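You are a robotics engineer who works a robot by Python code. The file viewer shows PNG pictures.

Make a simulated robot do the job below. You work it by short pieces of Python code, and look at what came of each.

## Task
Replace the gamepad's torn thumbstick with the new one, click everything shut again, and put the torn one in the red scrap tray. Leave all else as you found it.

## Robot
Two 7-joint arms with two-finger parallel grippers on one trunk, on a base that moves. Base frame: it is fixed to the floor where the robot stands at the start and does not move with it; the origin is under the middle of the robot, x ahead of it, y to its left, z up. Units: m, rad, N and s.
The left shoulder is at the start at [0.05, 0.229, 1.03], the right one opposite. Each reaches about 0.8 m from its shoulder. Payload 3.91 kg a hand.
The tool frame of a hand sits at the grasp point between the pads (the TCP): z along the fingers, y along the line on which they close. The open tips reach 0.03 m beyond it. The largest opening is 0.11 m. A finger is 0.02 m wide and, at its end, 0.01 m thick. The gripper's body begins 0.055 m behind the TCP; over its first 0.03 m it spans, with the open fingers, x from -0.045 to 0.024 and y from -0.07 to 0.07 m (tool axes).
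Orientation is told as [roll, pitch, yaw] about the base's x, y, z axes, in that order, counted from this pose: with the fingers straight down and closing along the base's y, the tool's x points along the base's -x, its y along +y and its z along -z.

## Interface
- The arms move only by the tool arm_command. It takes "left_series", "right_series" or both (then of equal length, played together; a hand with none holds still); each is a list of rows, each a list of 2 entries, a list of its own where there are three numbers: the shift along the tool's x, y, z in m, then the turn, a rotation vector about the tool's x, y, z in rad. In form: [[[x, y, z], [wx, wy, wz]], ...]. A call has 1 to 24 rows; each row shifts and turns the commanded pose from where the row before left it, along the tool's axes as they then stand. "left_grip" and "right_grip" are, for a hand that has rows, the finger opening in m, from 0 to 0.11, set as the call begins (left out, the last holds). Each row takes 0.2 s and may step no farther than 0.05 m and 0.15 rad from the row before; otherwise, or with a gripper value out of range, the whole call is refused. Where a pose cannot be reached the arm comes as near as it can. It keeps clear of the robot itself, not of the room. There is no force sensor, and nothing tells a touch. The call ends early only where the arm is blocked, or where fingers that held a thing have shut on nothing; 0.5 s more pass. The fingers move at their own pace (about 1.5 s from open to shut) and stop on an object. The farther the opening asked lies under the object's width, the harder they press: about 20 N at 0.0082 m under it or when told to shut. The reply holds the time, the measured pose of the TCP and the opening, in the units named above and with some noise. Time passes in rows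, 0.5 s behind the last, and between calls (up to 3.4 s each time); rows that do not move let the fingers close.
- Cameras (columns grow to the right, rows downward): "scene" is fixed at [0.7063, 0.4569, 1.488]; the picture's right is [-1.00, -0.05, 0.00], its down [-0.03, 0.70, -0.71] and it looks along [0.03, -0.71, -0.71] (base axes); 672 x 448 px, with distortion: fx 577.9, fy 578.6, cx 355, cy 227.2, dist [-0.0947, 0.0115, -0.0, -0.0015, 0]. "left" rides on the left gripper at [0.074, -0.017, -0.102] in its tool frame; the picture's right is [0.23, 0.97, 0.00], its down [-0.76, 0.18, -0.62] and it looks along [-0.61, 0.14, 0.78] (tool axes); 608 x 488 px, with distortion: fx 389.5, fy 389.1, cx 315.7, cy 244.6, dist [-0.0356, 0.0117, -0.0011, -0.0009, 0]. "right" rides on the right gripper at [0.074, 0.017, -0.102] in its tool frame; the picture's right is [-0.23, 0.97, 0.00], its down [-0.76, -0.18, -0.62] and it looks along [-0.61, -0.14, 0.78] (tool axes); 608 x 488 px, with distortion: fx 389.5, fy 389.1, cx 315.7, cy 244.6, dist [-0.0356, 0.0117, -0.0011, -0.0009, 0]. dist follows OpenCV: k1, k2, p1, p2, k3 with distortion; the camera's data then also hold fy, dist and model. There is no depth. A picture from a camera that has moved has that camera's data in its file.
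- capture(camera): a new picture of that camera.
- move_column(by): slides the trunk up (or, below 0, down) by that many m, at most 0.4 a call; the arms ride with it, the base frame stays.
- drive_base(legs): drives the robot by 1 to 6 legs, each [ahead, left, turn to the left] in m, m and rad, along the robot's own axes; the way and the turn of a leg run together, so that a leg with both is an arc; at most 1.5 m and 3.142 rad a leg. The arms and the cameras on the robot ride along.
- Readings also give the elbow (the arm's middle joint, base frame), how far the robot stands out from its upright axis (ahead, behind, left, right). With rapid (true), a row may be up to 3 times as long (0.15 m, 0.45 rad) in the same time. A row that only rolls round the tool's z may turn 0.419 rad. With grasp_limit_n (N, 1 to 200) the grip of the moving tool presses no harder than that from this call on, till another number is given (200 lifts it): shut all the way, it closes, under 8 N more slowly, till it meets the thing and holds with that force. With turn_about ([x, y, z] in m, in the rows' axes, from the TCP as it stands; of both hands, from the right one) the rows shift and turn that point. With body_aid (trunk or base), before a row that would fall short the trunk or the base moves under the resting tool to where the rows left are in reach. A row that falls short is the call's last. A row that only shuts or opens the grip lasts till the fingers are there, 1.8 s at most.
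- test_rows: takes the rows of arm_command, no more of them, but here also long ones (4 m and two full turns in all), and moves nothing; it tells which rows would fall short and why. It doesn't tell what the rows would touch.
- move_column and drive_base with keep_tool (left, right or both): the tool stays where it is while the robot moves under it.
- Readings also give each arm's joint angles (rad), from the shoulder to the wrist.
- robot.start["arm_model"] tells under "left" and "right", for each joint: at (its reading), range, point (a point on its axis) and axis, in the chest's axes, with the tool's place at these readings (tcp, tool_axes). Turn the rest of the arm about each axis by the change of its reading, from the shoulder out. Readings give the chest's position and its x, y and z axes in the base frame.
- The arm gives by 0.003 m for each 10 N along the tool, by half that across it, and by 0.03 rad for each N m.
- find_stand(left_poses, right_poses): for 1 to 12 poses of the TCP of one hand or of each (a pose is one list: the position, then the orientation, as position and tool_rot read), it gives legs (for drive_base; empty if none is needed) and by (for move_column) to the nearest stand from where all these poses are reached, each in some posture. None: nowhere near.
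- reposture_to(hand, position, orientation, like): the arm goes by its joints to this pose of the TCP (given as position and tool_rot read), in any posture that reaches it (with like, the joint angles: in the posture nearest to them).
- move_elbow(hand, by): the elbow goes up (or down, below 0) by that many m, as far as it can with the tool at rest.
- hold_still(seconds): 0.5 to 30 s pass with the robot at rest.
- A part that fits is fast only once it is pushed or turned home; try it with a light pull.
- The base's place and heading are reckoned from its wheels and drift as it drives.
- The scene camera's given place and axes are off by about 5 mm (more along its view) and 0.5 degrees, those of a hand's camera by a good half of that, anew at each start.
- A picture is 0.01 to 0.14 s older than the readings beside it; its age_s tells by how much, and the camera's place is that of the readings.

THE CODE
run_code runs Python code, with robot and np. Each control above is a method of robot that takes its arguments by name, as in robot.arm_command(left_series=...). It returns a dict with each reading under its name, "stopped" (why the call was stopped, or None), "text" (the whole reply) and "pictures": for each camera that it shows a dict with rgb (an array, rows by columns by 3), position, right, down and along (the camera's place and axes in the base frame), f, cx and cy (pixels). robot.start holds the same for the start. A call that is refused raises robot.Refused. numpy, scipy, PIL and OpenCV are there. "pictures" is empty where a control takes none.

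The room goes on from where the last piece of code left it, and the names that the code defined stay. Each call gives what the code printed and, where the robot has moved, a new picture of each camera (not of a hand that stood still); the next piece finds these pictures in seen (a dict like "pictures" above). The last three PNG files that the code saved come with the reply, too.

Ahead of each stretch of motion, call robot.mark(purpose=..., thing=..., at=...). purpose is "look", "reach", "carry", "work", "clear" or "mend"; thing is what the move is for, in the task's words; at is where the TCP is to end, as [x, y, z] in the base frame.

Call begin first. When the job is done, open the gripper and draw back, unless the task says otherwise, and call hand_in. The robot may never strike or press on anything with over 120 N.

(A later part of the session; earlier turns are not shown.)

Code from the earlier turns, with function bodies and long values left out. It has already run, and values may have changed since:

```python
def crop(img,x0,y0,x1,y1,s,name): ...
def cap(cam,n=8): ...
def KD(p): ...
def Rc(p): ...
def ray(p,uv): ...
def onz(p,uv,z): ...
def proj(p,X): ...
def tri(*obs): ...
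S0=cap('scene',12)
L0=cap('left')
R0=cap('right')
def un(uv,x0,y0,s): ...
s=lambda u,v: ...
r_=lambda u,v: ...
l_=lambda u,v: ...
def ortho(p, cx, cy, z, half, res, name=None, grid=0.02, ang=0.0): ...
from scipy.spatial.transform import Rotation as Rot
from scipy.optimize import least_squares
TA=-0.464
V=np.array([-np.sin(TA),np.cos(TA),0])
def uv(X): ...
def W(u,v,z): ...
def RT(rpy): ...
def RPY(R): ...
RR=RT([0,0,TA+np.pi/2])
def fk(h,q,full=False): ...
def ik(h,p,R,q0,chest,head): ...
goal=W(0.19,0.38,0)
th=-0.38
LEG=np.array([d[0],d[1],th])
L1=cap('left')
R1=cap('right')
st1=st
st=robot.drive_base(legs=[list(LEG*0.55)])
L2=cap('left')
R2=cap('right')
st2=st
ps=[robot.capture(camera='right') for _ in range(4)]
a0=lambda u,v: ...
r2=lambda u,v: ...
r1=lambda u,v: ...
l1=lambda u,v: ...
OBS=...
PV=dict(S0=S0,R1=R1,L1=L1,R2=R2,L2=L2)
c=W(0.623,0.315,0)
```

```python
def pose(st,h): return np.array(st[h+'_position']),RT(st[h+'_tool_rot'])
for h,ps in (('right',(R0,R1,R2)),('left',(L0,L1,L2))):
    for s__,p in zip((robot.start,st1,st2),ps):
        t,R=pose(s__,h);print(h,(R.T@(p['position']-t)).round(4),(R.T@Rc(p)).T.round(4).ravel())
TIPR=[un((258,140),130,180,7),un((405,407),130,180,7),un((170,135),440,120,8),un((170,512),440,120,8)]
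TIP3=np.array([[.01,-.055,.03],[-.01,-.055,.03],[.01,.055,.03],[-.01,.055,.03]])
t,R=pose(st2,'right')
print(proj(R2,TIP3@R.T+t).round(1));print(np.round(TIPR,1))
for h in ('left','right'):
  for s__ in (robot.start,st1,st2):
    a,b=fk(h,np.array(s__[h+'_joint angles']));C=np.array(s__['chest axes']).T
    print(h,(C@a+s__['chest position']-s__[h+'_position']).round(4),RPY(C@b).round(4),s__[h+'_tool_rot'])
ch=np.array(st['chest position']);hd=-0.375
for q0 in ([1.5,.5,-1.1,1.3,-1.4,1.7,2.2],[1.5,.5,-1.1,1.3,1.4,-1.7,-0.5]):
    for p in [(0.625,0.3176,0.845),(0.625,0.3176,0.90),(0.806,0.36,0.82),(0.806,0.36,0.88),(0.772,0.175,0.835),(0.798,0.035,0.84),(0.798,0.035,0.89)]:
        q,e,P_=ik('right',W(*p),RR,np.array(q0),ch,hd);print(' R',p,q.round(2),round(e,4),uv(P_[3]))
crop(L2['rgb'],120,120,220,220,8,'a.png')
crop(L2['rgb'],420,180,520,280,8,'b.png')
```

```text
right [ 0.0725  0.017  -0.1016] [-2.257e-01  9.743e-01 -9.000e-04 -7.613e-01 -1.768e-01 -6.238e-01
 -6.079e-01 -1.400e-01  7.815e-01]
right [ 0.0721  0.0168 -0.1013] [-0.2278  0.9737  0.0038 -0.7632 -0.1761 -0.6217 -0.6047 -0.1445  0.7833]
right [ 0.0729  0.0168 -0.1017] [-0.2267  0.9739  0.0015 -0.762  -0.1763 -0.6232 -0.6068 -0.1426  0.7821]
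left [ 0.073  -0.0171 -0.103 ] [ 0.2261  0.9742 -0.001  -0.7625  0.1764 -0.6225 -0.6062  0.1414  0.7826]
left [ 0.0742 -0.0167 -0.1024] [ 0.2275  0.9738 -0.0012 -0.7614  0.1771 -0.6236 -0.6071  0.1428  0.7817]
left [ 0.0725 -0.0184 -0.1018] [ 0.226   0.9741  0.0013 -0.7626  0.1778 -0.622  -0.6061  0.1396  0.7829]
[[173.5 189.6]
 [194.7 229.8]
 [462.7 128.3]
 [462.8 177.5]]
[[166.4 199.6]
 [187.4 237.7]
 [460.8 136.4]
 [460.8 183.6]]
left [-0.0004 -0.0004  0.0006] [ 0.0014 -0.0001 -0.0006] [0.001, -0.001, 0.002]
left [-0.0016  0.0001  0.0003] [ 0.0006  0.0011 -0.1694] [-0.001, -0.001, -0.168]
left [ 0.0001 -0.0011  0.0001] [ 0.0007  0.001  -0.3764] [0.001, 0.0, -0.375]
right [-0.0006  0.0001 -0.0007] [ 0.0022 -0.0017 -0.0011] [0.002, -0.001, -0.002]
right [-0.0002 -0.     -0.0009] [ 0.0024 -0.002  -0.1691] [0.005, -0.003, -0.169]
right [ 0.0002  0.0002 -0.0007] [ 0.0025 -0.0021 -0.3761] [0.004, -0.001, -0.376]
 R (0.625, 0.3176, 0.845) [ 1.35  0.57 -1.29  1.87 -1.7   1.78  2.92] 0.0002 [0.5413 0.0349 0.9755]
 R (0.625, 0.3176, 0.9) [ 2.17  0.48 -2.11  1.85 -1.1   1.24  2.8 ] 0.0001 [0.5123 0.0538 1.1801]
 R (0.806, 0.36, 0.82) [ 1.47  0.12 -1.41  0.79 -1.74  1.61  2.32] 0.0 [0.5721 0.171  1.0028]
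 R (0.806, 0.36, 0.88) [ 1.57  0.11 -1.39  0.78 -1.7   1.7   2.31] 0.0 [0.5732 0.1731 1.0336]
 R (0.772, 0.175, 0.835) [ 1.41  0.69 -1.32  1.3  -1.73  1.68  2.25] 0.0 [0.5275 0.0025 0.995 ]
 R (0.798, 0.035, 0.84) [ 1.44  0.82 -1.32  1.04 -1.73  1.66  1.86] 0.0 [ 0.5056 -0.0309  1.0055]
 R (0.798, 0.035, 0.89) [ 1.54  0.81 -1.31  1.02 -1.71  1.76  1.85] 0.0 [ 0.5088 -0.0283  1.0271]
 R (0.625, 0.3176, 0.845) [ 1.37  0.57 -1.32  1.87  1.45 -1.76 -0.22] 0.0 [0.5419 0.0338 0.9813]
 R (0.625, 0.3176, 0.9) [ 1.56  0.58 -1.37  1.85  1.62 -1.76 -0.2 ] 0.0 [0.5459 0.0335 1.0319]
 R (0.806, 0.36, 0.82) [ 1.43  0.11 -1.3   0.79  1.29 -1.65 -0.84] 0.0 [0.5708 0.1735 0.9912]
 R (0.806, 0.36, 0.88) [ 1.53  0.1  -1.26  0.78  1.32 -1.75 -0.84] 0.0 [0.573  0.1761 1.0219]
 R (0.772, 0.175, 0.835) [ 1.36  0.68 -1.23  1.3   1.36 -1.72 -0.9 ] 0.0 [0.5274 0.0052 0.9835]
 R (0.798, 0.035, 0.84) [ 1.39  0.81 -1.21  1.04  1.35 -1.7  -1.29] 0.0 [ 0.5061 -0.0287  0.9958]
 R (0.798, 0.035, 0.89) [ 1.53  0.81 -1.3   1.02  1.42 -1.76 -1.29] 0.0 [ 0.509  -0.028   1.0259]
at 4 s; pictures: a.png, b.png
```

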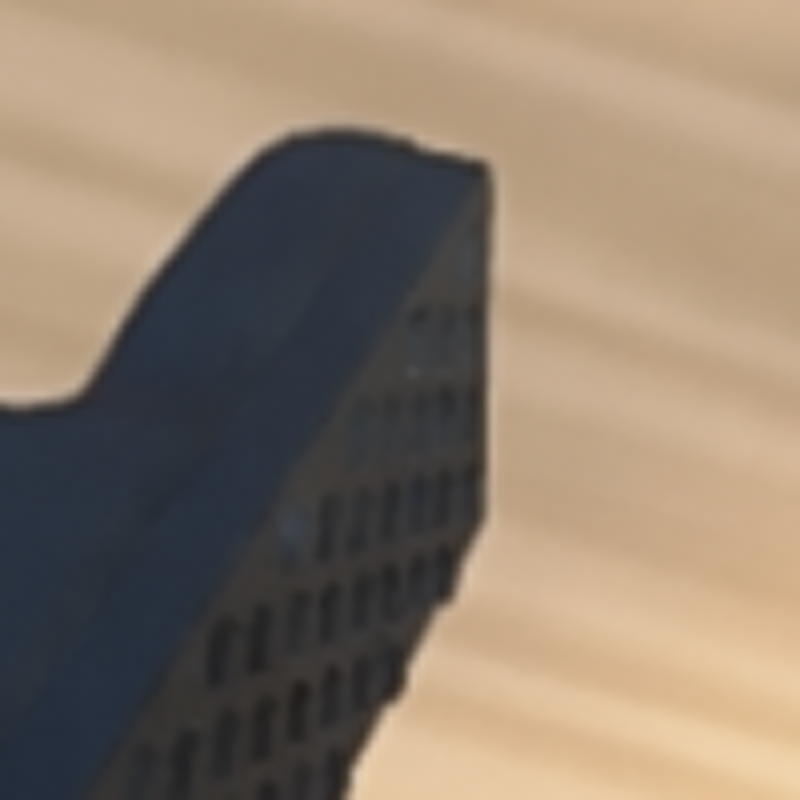

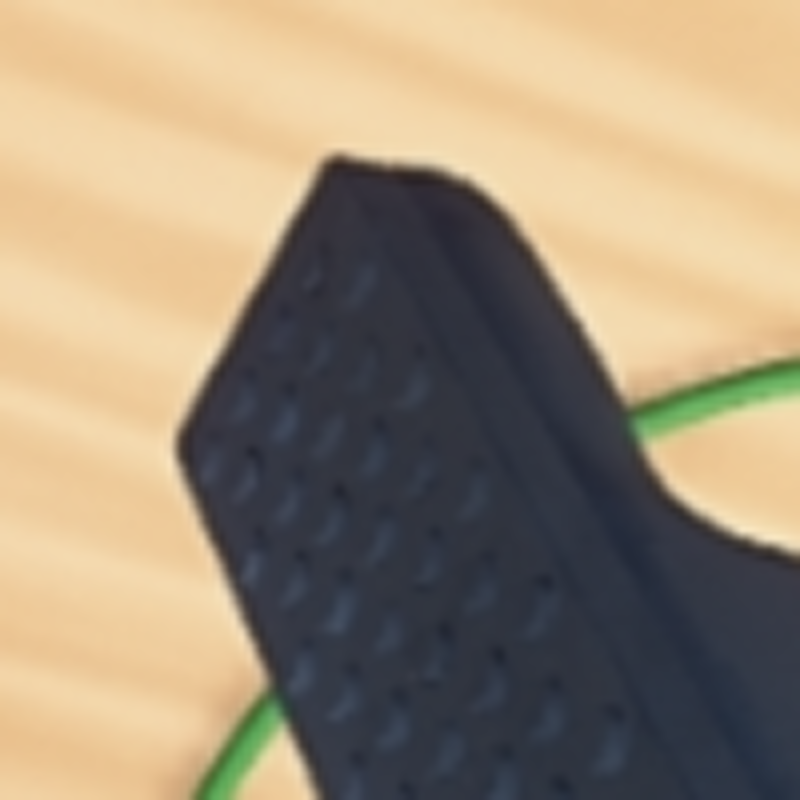

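```python
from scipy.spatial.transform import Slerp
TIPL=[un((490,163),120,120,8),un((487,520),120,120,8),un((328,153),420,180,8),un((175,447),420,180,8)]
RR=RT([0,0,TA-np.pi/2])
TILT=np.radians(50)
RL=RT([0,-TILT,TA-np.pi/2])
CMD={'right':(np.array([0.6493,-0.026,0.9858]),RT([0,0,-0.3755])),'left':(np.array([0.8559,0.2272,0.9514]),RT([0,0,-0.3755]))}
def path(h,wps,n=None,v=0.025,w=0.11,blend=0.015,ease=True):
    p0,R0_=CMD[h];Ps=[p0];Rs=[R0_]
    for wp in wps:
        if isinstance(wp,tuple): Ps.append(np.array(wp[0]));Rs.append(wp[1])
        else: Ps.append(np.array(wp));Rs.append(Rs[-1])
    Ps=np.array(Ps)
    c=[max(np.linalg.norm(Ps[i+1]-Ps[i])/v,Rot.from_matrix(Rs[i].T@Rs[i+1]).magnitude()/w,1e-6) for i in range(len(Ps)-1)]
    T=np.r_[0,np.cumsum(c)]
    if n is None: n=int(min(24,max(2,np.ceil(T[-1]*1.25))))
    sp=np.ones(n)
    if ease and n>=4: sp=np.minimum(1,np.minimum(np.arange(1,n+1),np.arange(n,0,-1))/(3 if n>=8 else 2))
    ts=np.minimum(np.cumsum(sp)/sp.sum()*T[-1],T[-1])
    sl=Slerp(T,Rot.from_matrix(Rs));out=[]
    for t in ts:
        p=np.array([np.interp(t,T,Ps[:,k]) for k in range(3)])
        for i in range(1,len(Ps)-1):
            b=min(blend/v,c[i-1]/2,c[i]/2)
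            if abs(t-T[i])<b:
                d0=(Ps[i]-Ps[i-1])/c[i-1];d1=(Ps[i+1]-Ps[i])/c[i]
                p=p+(d1-d0)*(b-abs(t-T[i]))**2/(4*b)
        out.append((p,sl(t).as_matrix()))
    return out
def rows(h,poses):
    p,R=CMD[h];o=[]
    for q,Q in poses:
        o.append([[float(x) for x in R.T@(q-p)],[float(x) for x in Rot.from_matrix(R.T@Q).as_rotvec()]]);p,R=q,Q
    return o
LOG=[(st2,dict(CMD))]
def fkw(s_,h):
    a,b=fk(h,np.array(s_[h+'_joint angles']))
    C=Rot.from_matrix([np.array(x['chest axes']).T for x,_ in LOG]).mean().as_matrix()
    c=np.mean([x['chest position'] for x,_ in LOG],0)
    zs=np.array([x['chest position'][2] for x,_ in LOG]);c[2]=zs[abs(zs-s_['chest position'][2])<0.0012].mean()
    return C@a+c,C@b
def rep(s_):
    print('t',s_['t'],'stopped',s_['stopped'],'chest',s_['chest position'],s_['trunk travel left (down, up)'])
    for h in ('right','left'):
        a,b=fkw(s_,h)
        print(h,'cmd',uv(CMD[h][0]),'read',uv(s_[h+'_position']),'fk',uv(a),'rot err(uvz)',uv(Rot.from_matrix(b@CMD[h][1].T).as_rotvec()),'w',s_[h+'_gripper_width'],'q',s_[h+'_joint angles'])
def run(right=None,left=None,**kw):
    global st
    a={}
    if right: a['right_series']=rows('right',right)
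    if left: a['left_series']=rows('left',left)
    st=robot.arm_command(**a,**kw)
    if right: CMD['right']=right[-1]
    if left: CMD['left']=left[-1]
    LOG.append((st,dict(CMD)));rep(st)
    if st['stopped']: print(st['text'])
    return st
def mark(p,t,at): robot.mark(purpose=p,thing=t,at=[float(x) for x in at])
PC=np.array([0.625,0.3176])
LCON=np.array([0.01,0,0.027])
pl=W(PC[0]+0.046,PC[1]+0.066+0.025,0.812+0.035)-RL@LCON
pr=W(PC[0],PC[1],0.895)
A=path('right',[(pr,RR)],n=16);B=path('left',[(pl,RL)],n=16)
print(robot.test_rows(right_series=rows('right',A),left_series=rows('left',B))['text'])
for a,b in zip(A,B): print(uv(a[0]+a[1]@[.082,.019,-.112]),uv(b[0]+b[1]@[-.045,0,-.07]),uv(b[0]+b[1]@[.082,-.019,-.112]))
```

```text
every row is in reach
[0.5102 0.2835 1.0956] [0.7077 0.5858 1.0202] [0.5811 0.5609 1.0605]
[0.5132 0.2924 1.0913] [0.7058 0.5771 1.0178] [0.5765 0.5628 1.0543]
[0.5187 0.3054 1.0848] [0.7028 0.5645 1.0141] [0.5711 0.5662 1.0442]
[0.5252 0.3181 1.0783] [0.6996 0.5524 1.0102] [0.5676 0.5698 1.0331]
[0.5328 0.3301 1.0719] [0.6963 0.5407 1.0061] [0.5661 0.5736 1.0211]
[0.5413 0.3415 1.0654] [0.693  0.5296 1.0019] [0.5666 0.5771 1.0083]
[0.5508 0.3521 1.0589] [0.6896 0.5189 0.9974] [0.5692 0.5801 0.9949]
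[0.561  0.3618 1.0524] [0.6864 0.5087 0.9926] [0.5738 0.5825 0.981 ]
[0.5719 0.3706 1.0459] [0.6833 0.499  0.9876] [0.5803 0.5838 0.9667]
[0.5833 0.3783 1.0394] [0.6804 0.4897 0.9823] [0.5886 0.5841 0.9521]
[0.5951 0.3849 1.0329] [0.6778 0.4807 0.9767] [0.5986 0.5829 0.9375]
[0.6073 0.3903 1.0265] [0.6755 0.4721 0.9708] [0.6101 0.5802 0.9229]
[0.6195 0.3946 1.02  ] [0.6736 0.4637 0.9646] [0.623  0.5758 0.9086]
[0.6318 0.3977 1.0135] [0.6721 0.4555 0.9582] [0.6371 0.5695 0.8946]
[0.64   0.3991 1.0092] [0.6713 0.4502 0.9537] [0.6469 0.5643 0.8856]
[0.644  0.3996 1.007 ] [0.671  0.4476 0.9515] [0.652  0.5614 0.8812]
at 4 s; pictures: scene
```

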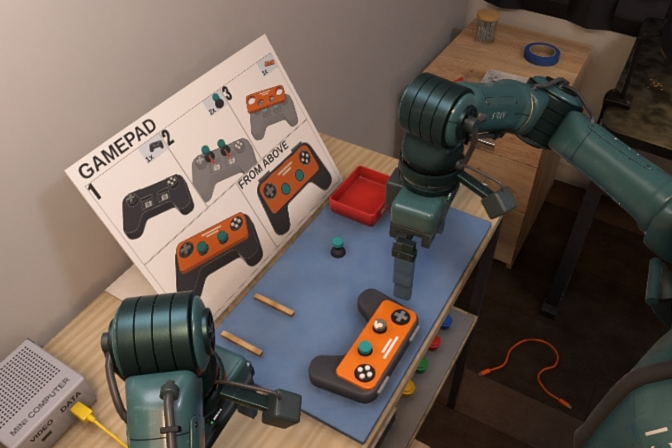

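```python
mark('reach',"gamepad's faceplate",pr)
run(A,B,right_grip=0.075,left_grip=0.0)
S3=cap('scene');L3=cap('left');R3=cap('right');st3=st
crop(R3['rgb'],0,0,608,400,2.4,'a.png');crop(L3['rgb'],0,0,608,400,2.4,'b.png')
```

```text
t 7.7 stopped None chest [0.3445, 0.2583, 1.0298] [-0.25, 0.253]
right cmd [0.625  0.3176 0.895 ] read [0.6255 0.3176 0.8936] fk [0.6242 0.3181 0.8937] rot err(uvz) [-0.0009  0.0022 -0.001 ] w 0.0749 q [1.724, 0.59, -1.583, 1.854, -1.426, 1.607, -0.215]
left cmd [0.671  0.4229 0.872 ] read [0.6718 0.423  0.8723] fk [0.6711 0.4225 0.8718] rot err(uvz) [0.0006 0.0027 0.0041] w 0.0 q [1.077, 0.478, -0.981, 1.604, 1.7, -1.236, -0.737]
at 8 s; pictures: scene, right, left, a.png, b.png
```

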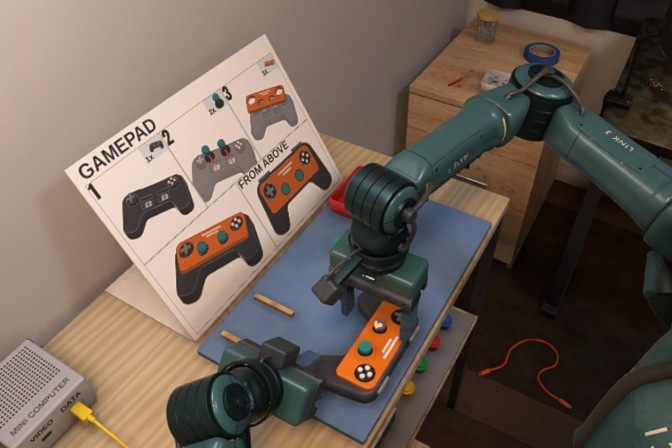

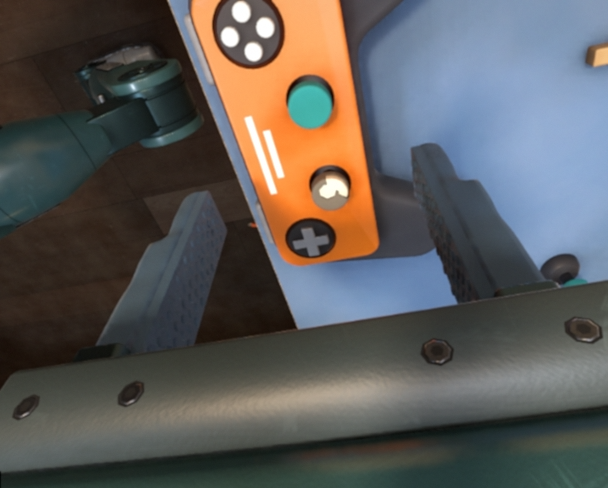

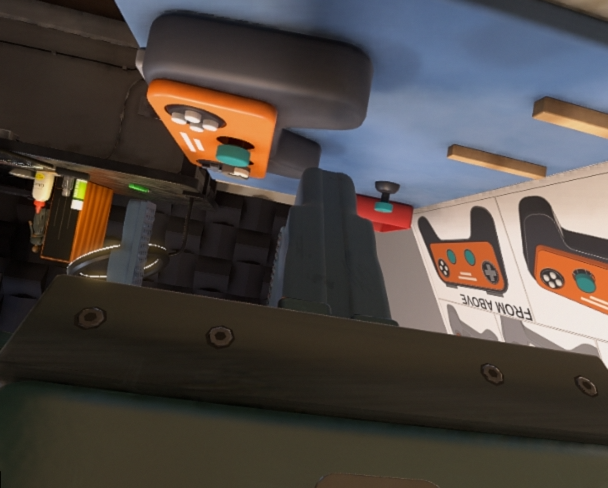

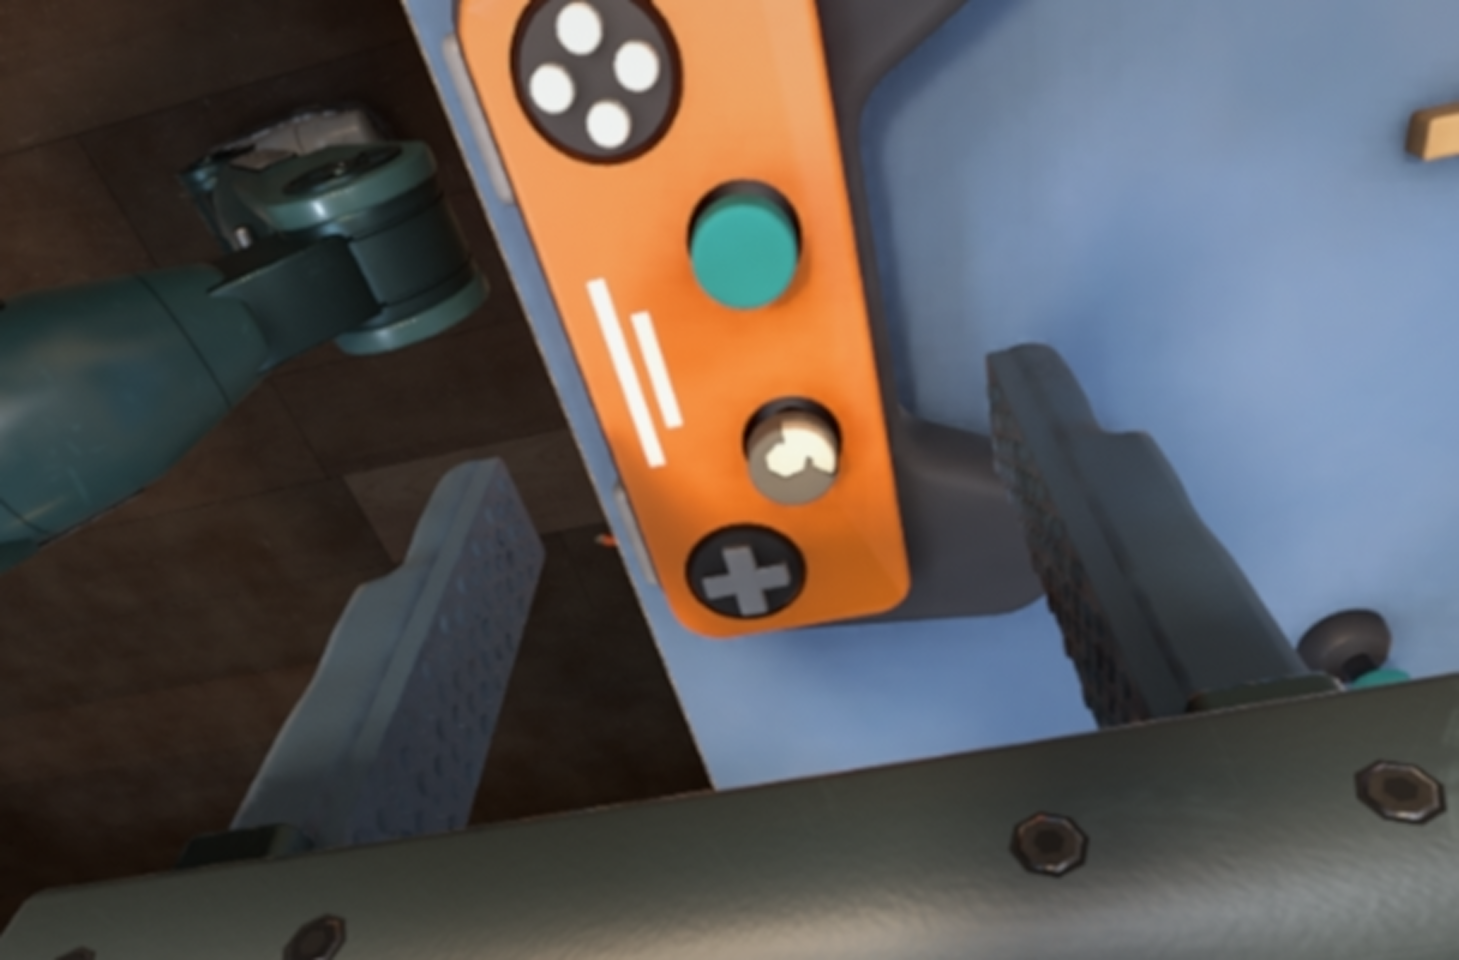

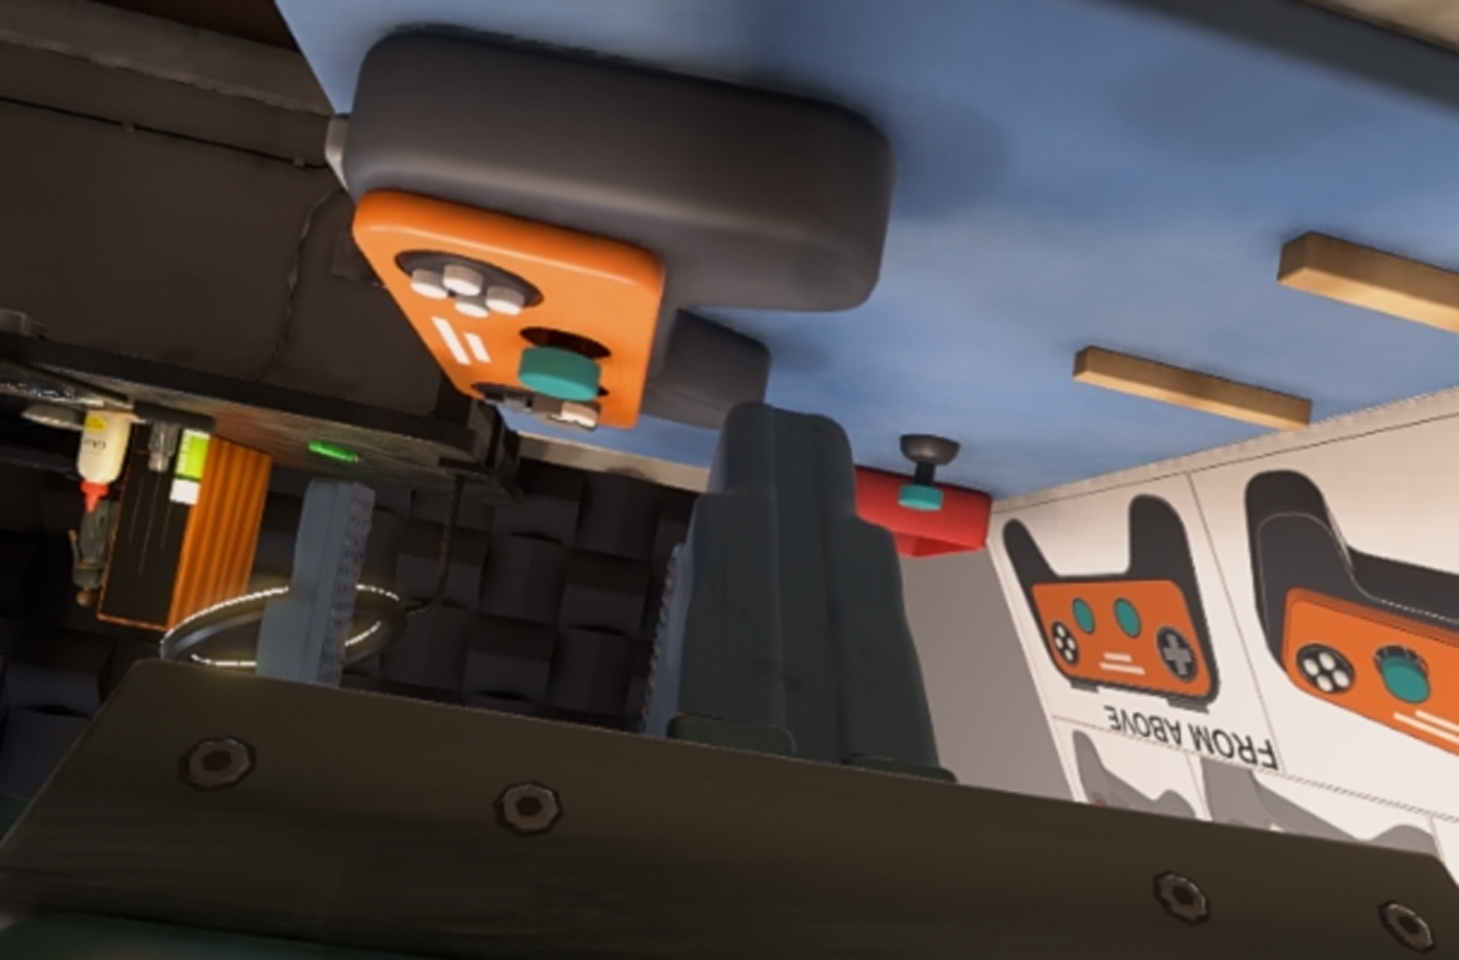

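```python
crop(L3['rgb'],115,70,295,220,8,'a.png');crop(L3['rgb'],280,80,608,240,4.5,'b.png');crop(R2['rgb'],370,225,510,315,9,'c.png')
```

```text
at 8 s; pictures: a.png, b.png, c.png
```

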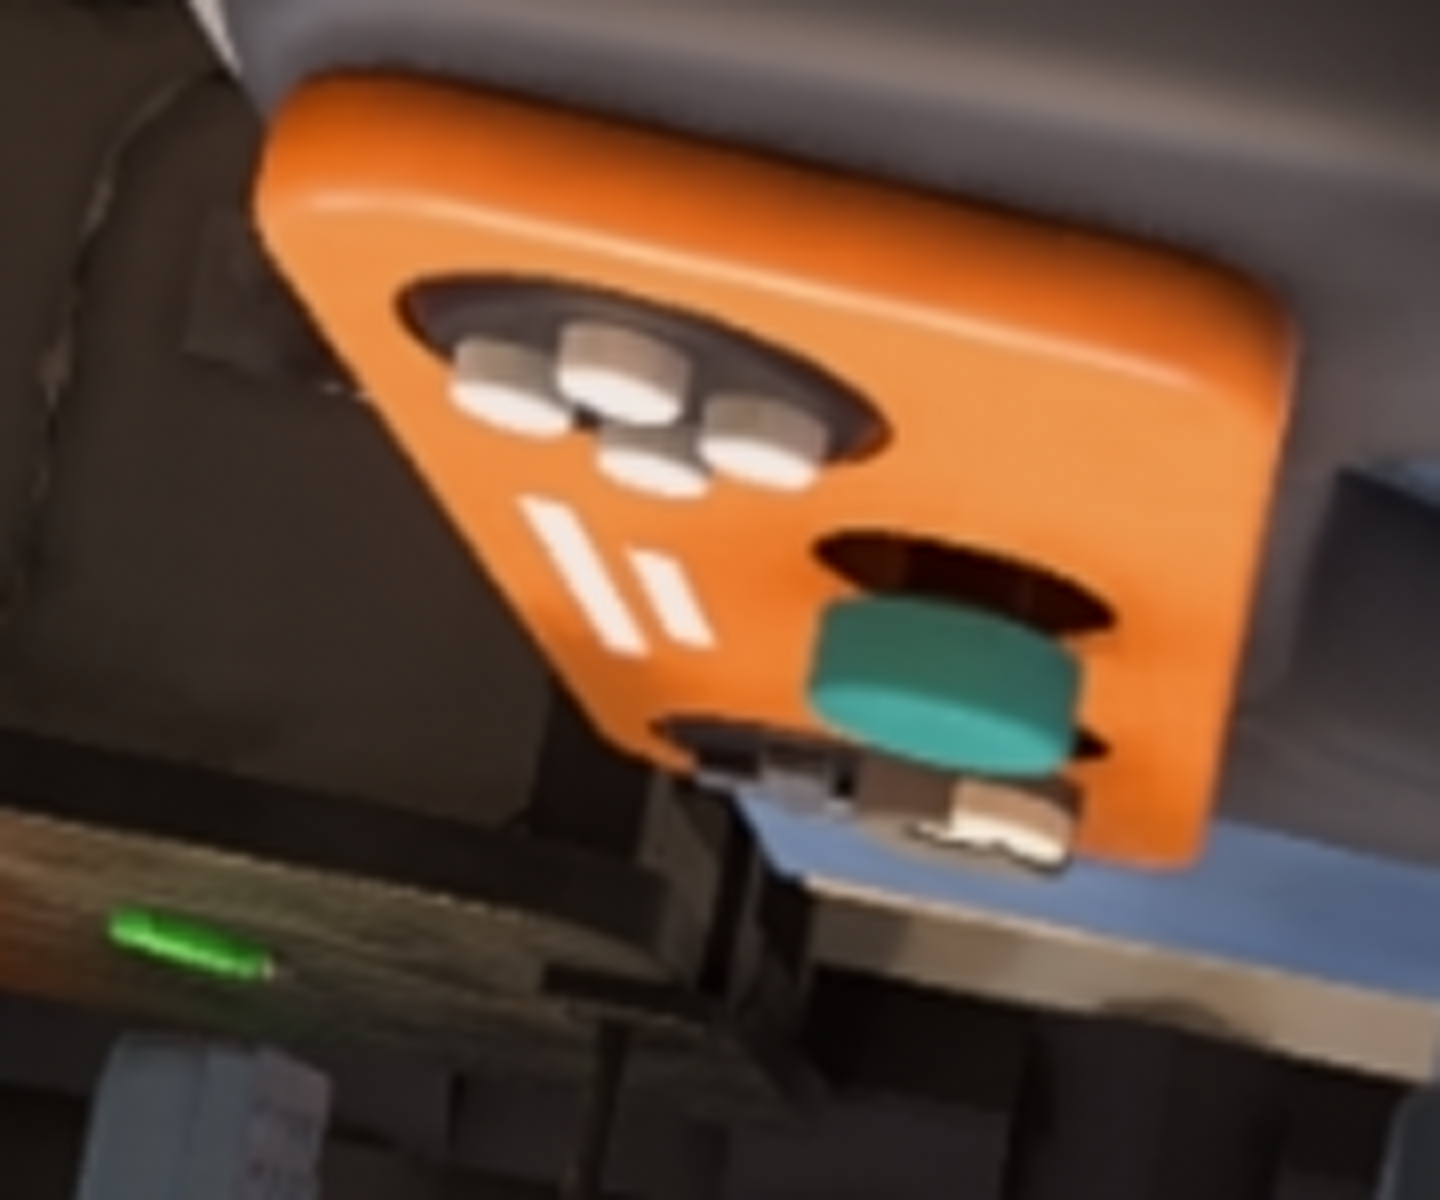

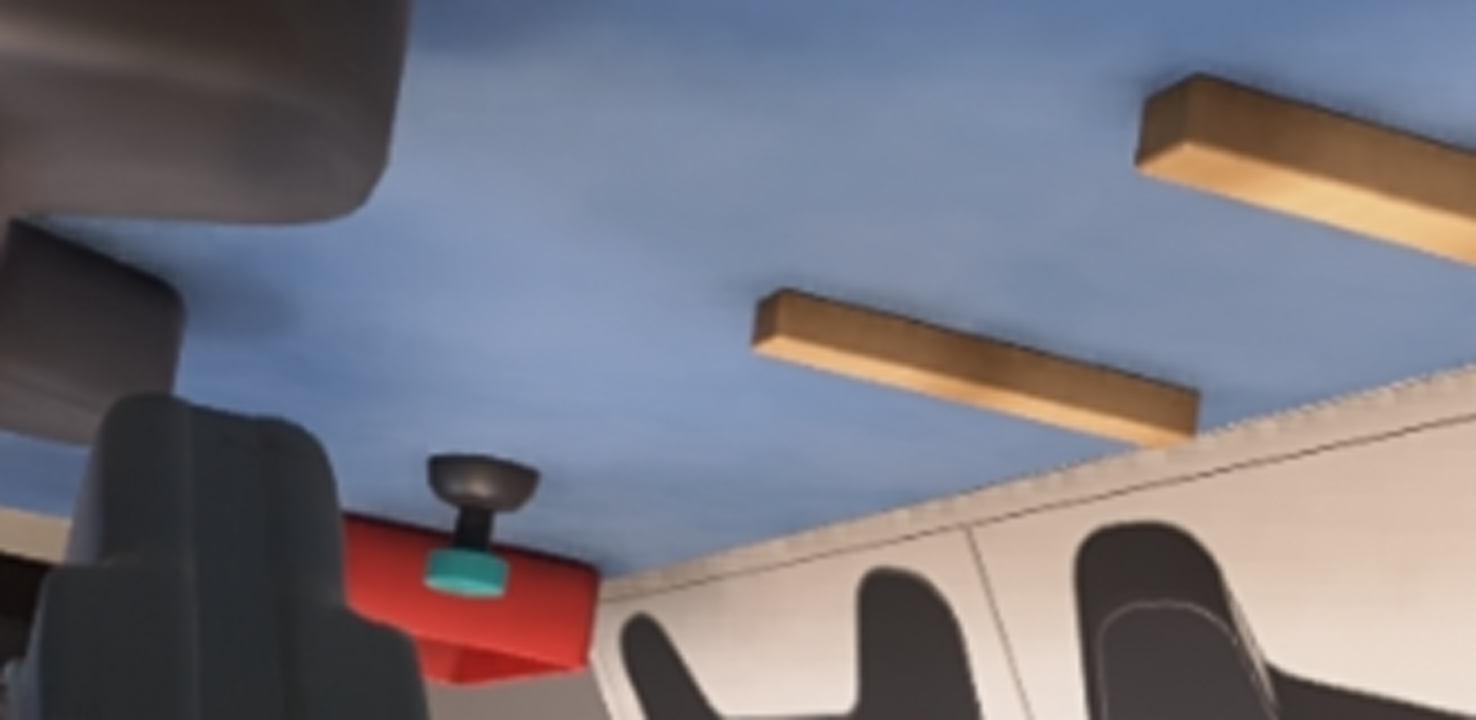

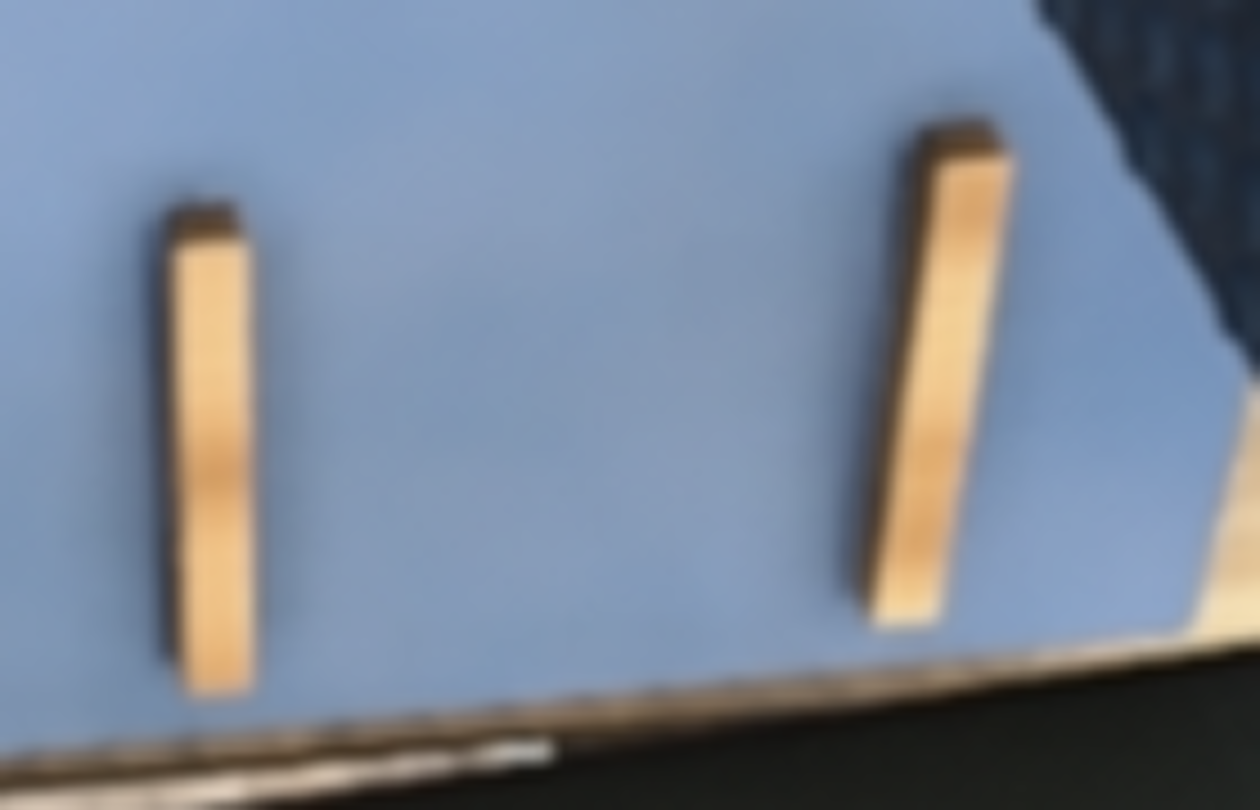

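```python
r3=lambda u,v: un((u,v),0,0,2.4)
l3=lambda u,v: un((u,v),115,70,8)
l3b=lambda u,v: un((u,v),280,80,4.5)
r2c=lambda u,v: un((u,v),370,225,9)
c0=lambda u,v: un((u,v),200,150,5)
def add(n,**k): OBS.setdefault(n,{}).update(k)
add('longR',R3=r3(657,465),L3=l3(631,653));add('longL',R3=r3(595,281),L3=l3(540,500))
add('shortR',R3=r3(675,426),L3=l3(697,645));add('shortL',R3=r3(639,314),L3=l3(648,551))
add('dpad',R3=r3(745.5,580));add('teal',R3=r3(744.5,257),L3=l3(937,724));add('torn',R3=r3(792.5,463),L3=l3(962,841))
add('bN',R3=r3(552,88),L3=l3(509,406));add('bR',R3=r3(608.5,124),L3=l3(653,471));add('bF',R3=r3(637,66),L3=l3(757,461));add('bL',R3=r3(579,27),L3=l3(618,393))
add('new',R2=un((812,761),130,180,7),L3=l3b(465,585))
add('rRn',R2=r2c(211,241),L3=l3b(765,342),S0=c0(464,816),R3=r3(1425,136))
add('rRf',R2=r2c(220,696),L3=l3b(1176,443),S0=c0(277,722))
add('rLn',R2=r2c(975,157),L3=l3b(1163,153),S0=c0(305,1013))
add('rLf',R2=r2c(905,627),S0=c0(111,908))
add('matR',S0=s(1080,489),L3=l3(783,872),R1=(106,168.5))
add('matL',S0=s(799,972),L1=(218,160),R2=(564.5,8.5))
add('rLn',L2=(30,146.5));add('rLf',L2=(40.5,220.5))
VIEWS={'R1':(R1,st1,'right'),'L1':(L1,st1,'left'),'R2':(R2,st2,'right'),'L2':(L2,st2,'left'),'R3':(R3,st3,'right'),'L3':(L3,st3,'left')}
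# finger tip corners: (view, hand, sx, sy, uv)
FT=[('R2','right',sx,sy,q) for (sx,sy),q in zip([(1,-1),(-1,-1),(1,1),(-1,1)],TIPR)]+[('L2','left',sx,sy,q) for (sx,sy),q in zip([(1,-1),(-1,-1),(1,1),(-1,1)],TIPL)]
FT+=[('R3','right',1,-1,r3(499,457)),('R3','right',-1,-1,r3(546,551)),('R3','right',1,1,r3(986,355)),('L3','right',1,-1,l3(268,1046)),('L3','right',-1,-1,l3(333,1078)),('L3','left',1,1,l3b(222,413))]
def best(s_,h):
    p,R=pose(s_,h)
    if s_ is st1: 
        a,b=fk(h,np.array(s_[h+'_joint angles']));C=Rot.from_matrix(np.array(s_['chest axes']).T).as_matrix();return p,C@b
    a,b=fkw(s_,h);return .55*a+.45*p,Rot.from_matrix([b,R]).mean([.7,.3]).as_matrix()
M0={'right':(np.array([.0735,.017,-.102]),Rot.from_matrix(np.array([[-.2267,.974,0],[-.762,-.177,-.623],[-.6065,-.1415,.7823]]).T).as_matrix()),
    'left':(np.array([.0735,-.017,-.102]),Rot.from_matrix(np.array([[.2267,.974,0],[-.762,.177,-.623],[-.6065,.1415,.7823]]).T).as_matrix())}
def mk(p,t,R):
    q=dict(p);q['position']=t;q['right'],q['down'],q['along']=R.T;return q
E=lambda r: Rot.from_rotvec(r).as_matrix()
def BA():
    global MNT,CAM,PT,TIPZ,TIPX,TP
    names=list(OBS);keys=sorted({(v[1]['t'],h) for v in VIEWS.values() for h in ('left','right')})
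    sts={v[1]['t']:v[1] for v in VIEWS.values()}
    B={k:best(sts[k[0]],k[1]) for k in keys}
    PV={k:v[0] for k,v in VIEWS.items()};PV['S0']=S0
    X0=np.array([tri(*[(PV[k],q) for k,q in OBS[n].items()])[0] for n in names])
    sig=np.r_[[.002]*3,[.004]*3,[.002]*3,[.004]*3,[.008]*3,[.012]*3,.004,.004,.006,.004,.002,np.tile([.00035]*3+[.001]*3,len(keys))]
    N=len(sig)
    def unpack(x):
        y=x[:N]*sig
        M={'right':(M0['right'][0]+y[0:3],E(y[3:6])@M0['right'][1]),'left':(M0['left'][0]+y[6:9],E(y[9:12])@M0['left'][1])}
        T={}
        for i,k in enumerate(keys):
            d=y[23+6*i:29+6*i];p,R=B[k];p=p+d[:3];R=E(d[3:])@R
            if k[0]==st1['t']: Q=E([0,0,y[20]]);p=Q@p+[y[18],y[19],0];R=Q@R
            T[k]=(p,R)
        C={'S0':mk(S0,S0['position']+y[12:15],E(y[15:18])@Rc(S0))}
        for k,(p,s_,h) in VIEWS.items():
            t,R=T[(s_['t'],h)];C[k]=mk(p,t+R@M[h][0],R@M[h][1])
        return M,T,C,X0+x[N:].reshape(-1,3)*.001,.028+y[21],.01+y[22]
    def f(x,show=False):
        M,T,C,X,tz,tx=unpack(x);r=[x[:N]]
        for n,Xi in zip(names,X):
            es={k:proj(C[k],Xi)[0]-q for k,q in OBS[n].items()}
            r+=[e/(0.8 if n.startswith('mat') else 0.35) for e in es.values()]
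            if show: print(n,uv(Xi),{k:e.round(1).tolist() for k,e in es.items() if abs(e).max()>.6})
        for k,h,sx,sy,q in FT:
            s_=VIEWS[k][1];t,R=T[(s_['t'],h)]
            e=proj(C[k],t+R@[sx*tx,sy*s_[h+'_gripper_width']/2,tz])[0]-q;r.append(e/.6)
            if show and abs(e).max()>.7: print(k,h,sx,sy,e.round(1))
        D=dict(zip(names,X))
        for g in (['longR','longL','shortR','shortL'],['bN','bR','bF','bL'],['rRn','rRf','rLn','rLf'],['teal','torn'],['matR','matL']):
            z=np.array([D[n][2] for n in g]);r.append((z-z.mean())/.0002)
        return np.concatenate(r)
    sol=least_squares(f,np.zeros(N+X0.size),loss='soft_l1',f_scale=2)
    f(sol.x,True);MNT,TP,CAM,X,TIPZ,TIPX=unpack(sol.x);PT=dict(zip(names,X))
    print((sol.x[:23]*sig[:23]).round(4),'tip',TIPZ,TIPX,'cost',sol.cost)
    for k in keys[2:]: print(k,uv(TP[k][0]))
BA()
```

```text
longR [0.6002 0.2988 0.827 ] {}
longL [0.6005 0.3387 0.8269] {}
shortR [0.6064 0.3066 0.827 ] {}
shortL [0.6065 0.3311 0.8269] {'R3': [-0.2, -0.7]}
dpad [0.6113 0.2672 0.8293] {}
teal [0.6287 0.3394 0.8362] {'R2': [0.0, 1.1]}
torn [0.6283 0.298  0.8361] {'R2': [0.7, -0.1], 'R3': [0.2, 0.9]}
bN [0.605  0.3706 0.83  ] {}
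bR [0.612  0.3635 0.83  ] {}
bF [0.619  0.3704 0.8301] {}
bL [0.6121 0.3776 0.83  ] {}
new [0.7676 0.1776 0.8195] {}
rRn [0.7604 0.3207 0.7998] {}
rRf [0.8291 0.32   0.7999] {}
rLn [0.7614 0.4002 0.7998] {'R2': [0.1, 0.7]}
rLf [0.8302 0.4    0.7998] {}
matR [ 0.5717 -0.0158  0.7904] {'L3': [0.4, -1.4]}
matL [0.5747 0.4398 0.7903] {'L1': [-0.7, 2.1], 'R2': [-0.1, -0.9]}
L2 left 1 -1 [0.8 0.2]
R3 right 1 -1 [1.7 0. ]
R3 right 1 1 [-1.  -0.4]
L3 right 1 -1 [-0.2  1.2]
L3 right -1 -1 [0.2 1.1]
[-0.0005  0.0008  0.002  -0.0067  0.0034  0.001   0.0033 -0.0038 -0.0043
  0.0005  0.0018 -0.0007  0.0015 -0.0038  0.0051  0.0048  0.0034  0.0014
  0.003   0.0017 -0.0006 -0.0003 -0.0006] tip 0.027740698562708707 0.009441410072392738 cost 66.8394962708599
(4.2, 'left') [0.6634 0.5856 0.9517]
(4.2, 'right') [0.5923 0.2674 0.9848]
(7.7, 'left') [0.6717 0.4229 0.8722]
(7.7, 'right') [0.6246 0.3182 0.8937]
at 8 s; pictures: none, as the robot has not moved
```

```python
c=W(0.62,0.319,0)
ortho(CAM['R3'],c[0],c[1],0.8269,0.1,0.0002,'a.png',0.01,TA)
ortho(CAM['S0'],c[0],c[1],0.82,0.1,0.0002,'b.png',0.01,TA)
def onv(p,q,v):
    d=ray(p,q);return p['position']+d*(v-p['position']@V)/(d@V)
print('plate bottom',uv(onv(CAM['L3'],l3(780,160),0.3888)),'top',uv(onv(CAM['L3'],l3(760,285),0.388)))
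print('rail',uv(onv(CAM['L3'],l3b(1190,143),0.4042)),uv(onv(CAM['L3'],l3b(1197,75),0.4042)))
print('cap',uv(onv(CAM['L3'],l3(950,600),0.3484)),uv(onv(CAM['L3'],l3(940,697),0.3484)),uv(onv(CAM['L3'],l3(807,695),0.3394)),uv(onv(CAM['L3'],l3(1070,755),0.3394)))
print('new',[uv(onv(CAM['L3'],l3b(*q),0.1776)) for q in [(427,459),(541,476),(476,508),(470,555),(465,585)]])
print('pad bottom',uv(onv(CAM['L3'],r3(620,64),0.396)))
```

```text
plate bottom [0.6203 0.3888 0.8194] top [0.6204 0.388  0.8259]
rail [0.7612 0.4042 0.8003] [0.7609 0.4042 0.7935]
cap [0.6289 0.3484 0.83  ] [0.6295 0.3484 0.8364] [0.6199 0.3394 0.8361] [0.6378 0.3394 0.8365]
new [array([0.7537, 0.1776, 0.7932]), array([0.7805, 0.1776, 0.7914]), array([0.7668, 0.1776, 0.8017]), array([0.7673, 0.1776, 0.8124]), array([0.7673, 0.1776, 0.8192])]
pad bottom [0.6345 0.396  0.7922]
at 8 s; pictures: a.png, b.png
```

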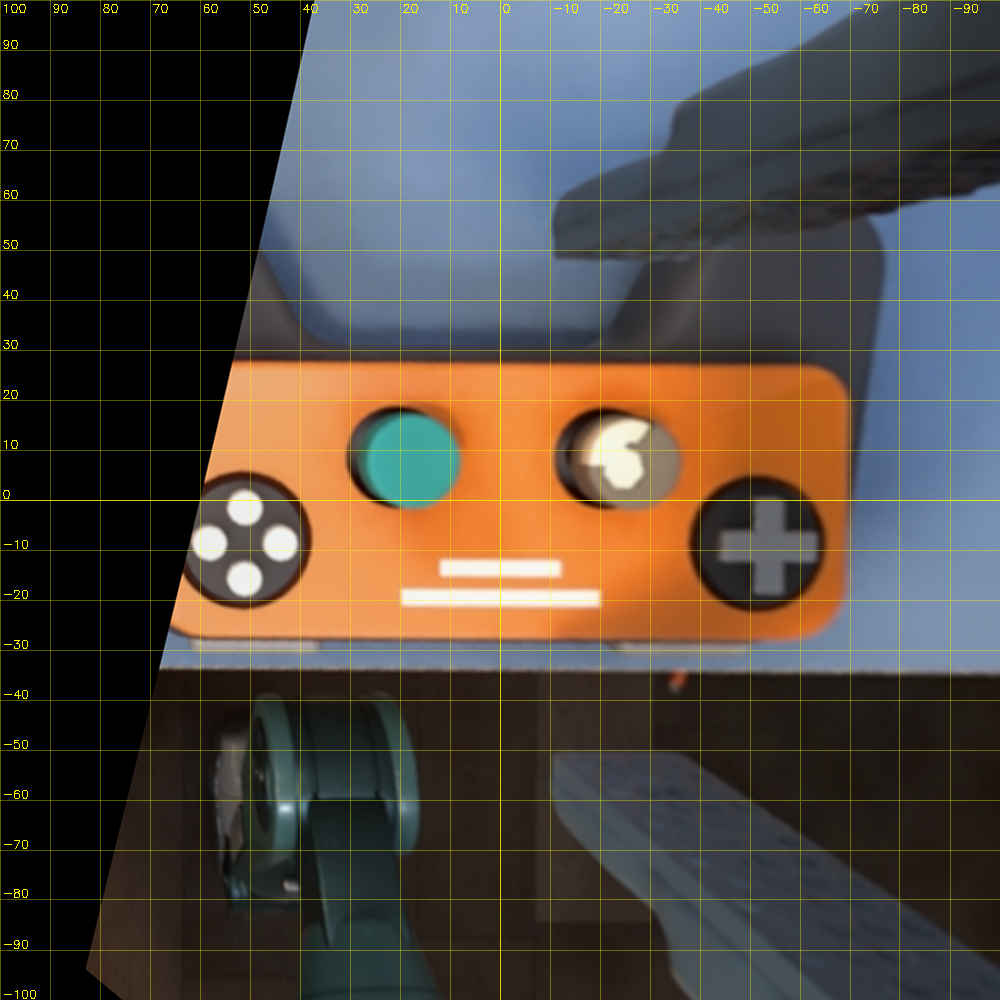

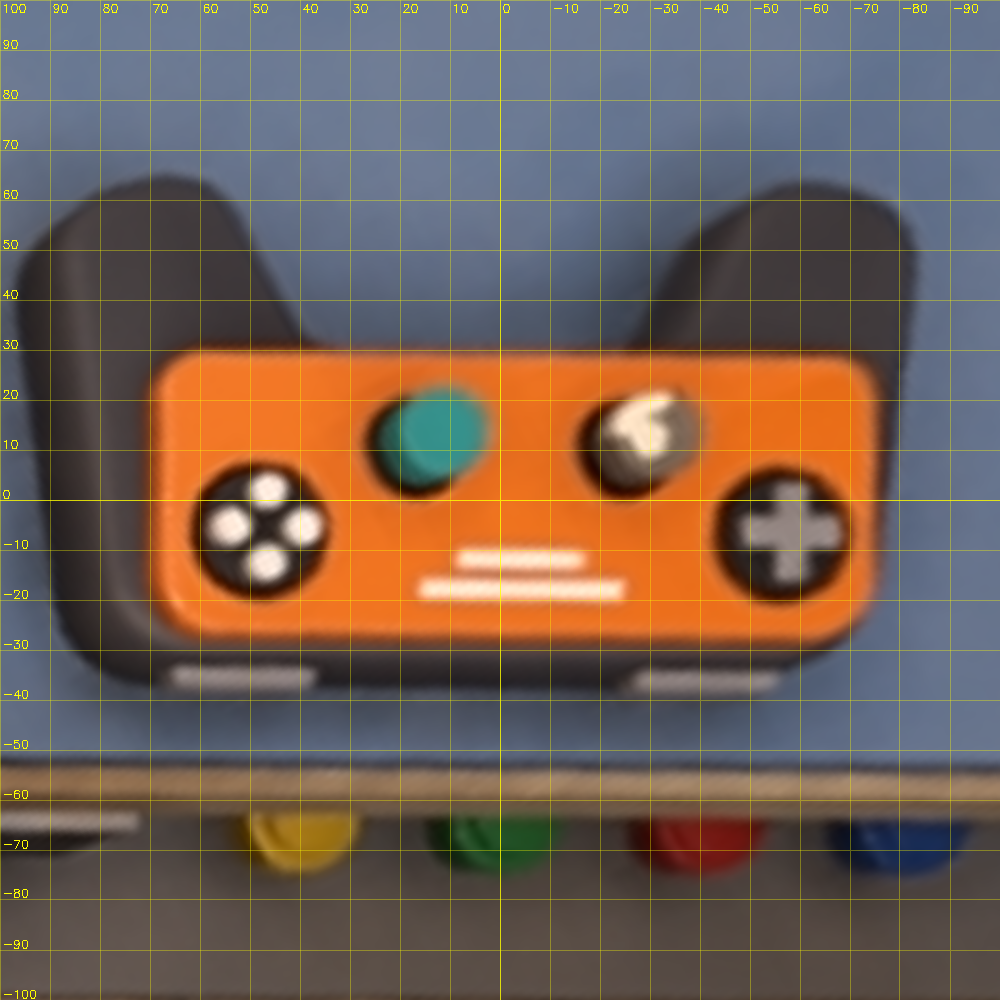

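```python
PC=np.array([0.620,0.319]);ZB=0.819
RR=RT([0,0,TA-np.pi/2-0.006])
LCON=np.array([0.0095,0,0.0277])
pl_up=W(PC[0]+0.046,PC[1]+0.066,ZB+0.006)-RL@LCON
pl_dn=W(PC[0]+0.046,PC[1]+0.065,ZB-0.003)-RL@LCON
pr=W(PC[0]+0.0003,PC[1]-0.0005,ZB+0.001+0.0277+0.0012)
A=path('right',[(pr+[0,0,.02],RR),pr],n=9)
B=path('left',[pl_up],n=5)+[(pl_up+(pl_dn-pl_up)*k,RL) for k in (.35,.6,.8,1)]
mark('reach',"gamepad's faceplate",pr)
run(A,B)
S4=cap('scene');L4=cap('left');R4=cap('right');st4=st
crop(R4['rgb'],170,0,470,330,4,'a.png');crop(L4['rgb'],60,90,380,310,4.5,'b.png')
```

```text
t 10.0 stopped None chest [0.3441, 0.2585, 1.0299] [-0.25, 0.253]
right cmd [0.6203 0.3185 0.8489] read [0.6227 0.3183 0.8478] fk [0.6201 0.319  0.8473] rot err(uvz) [-0.0024  0.002  -0.0018] w 0.0749 q [1.644, 0.593, -1.634, 1.883, -1.518, 1.534, -0.187]
left cmd [0.666  0.3991 0.8411] read [0.6671 0.3986 0.8455] fk [0.6657 0.3981 0.8438] rot err(uvz) [-0.0035 -0.0004  0.0033] w 0.0 q [1.031, 0.433, -1.018, 1.599, 1.639, -1.176, -0.735]
at 10 s; pictures: scene, right, left, a.png, b.png
```

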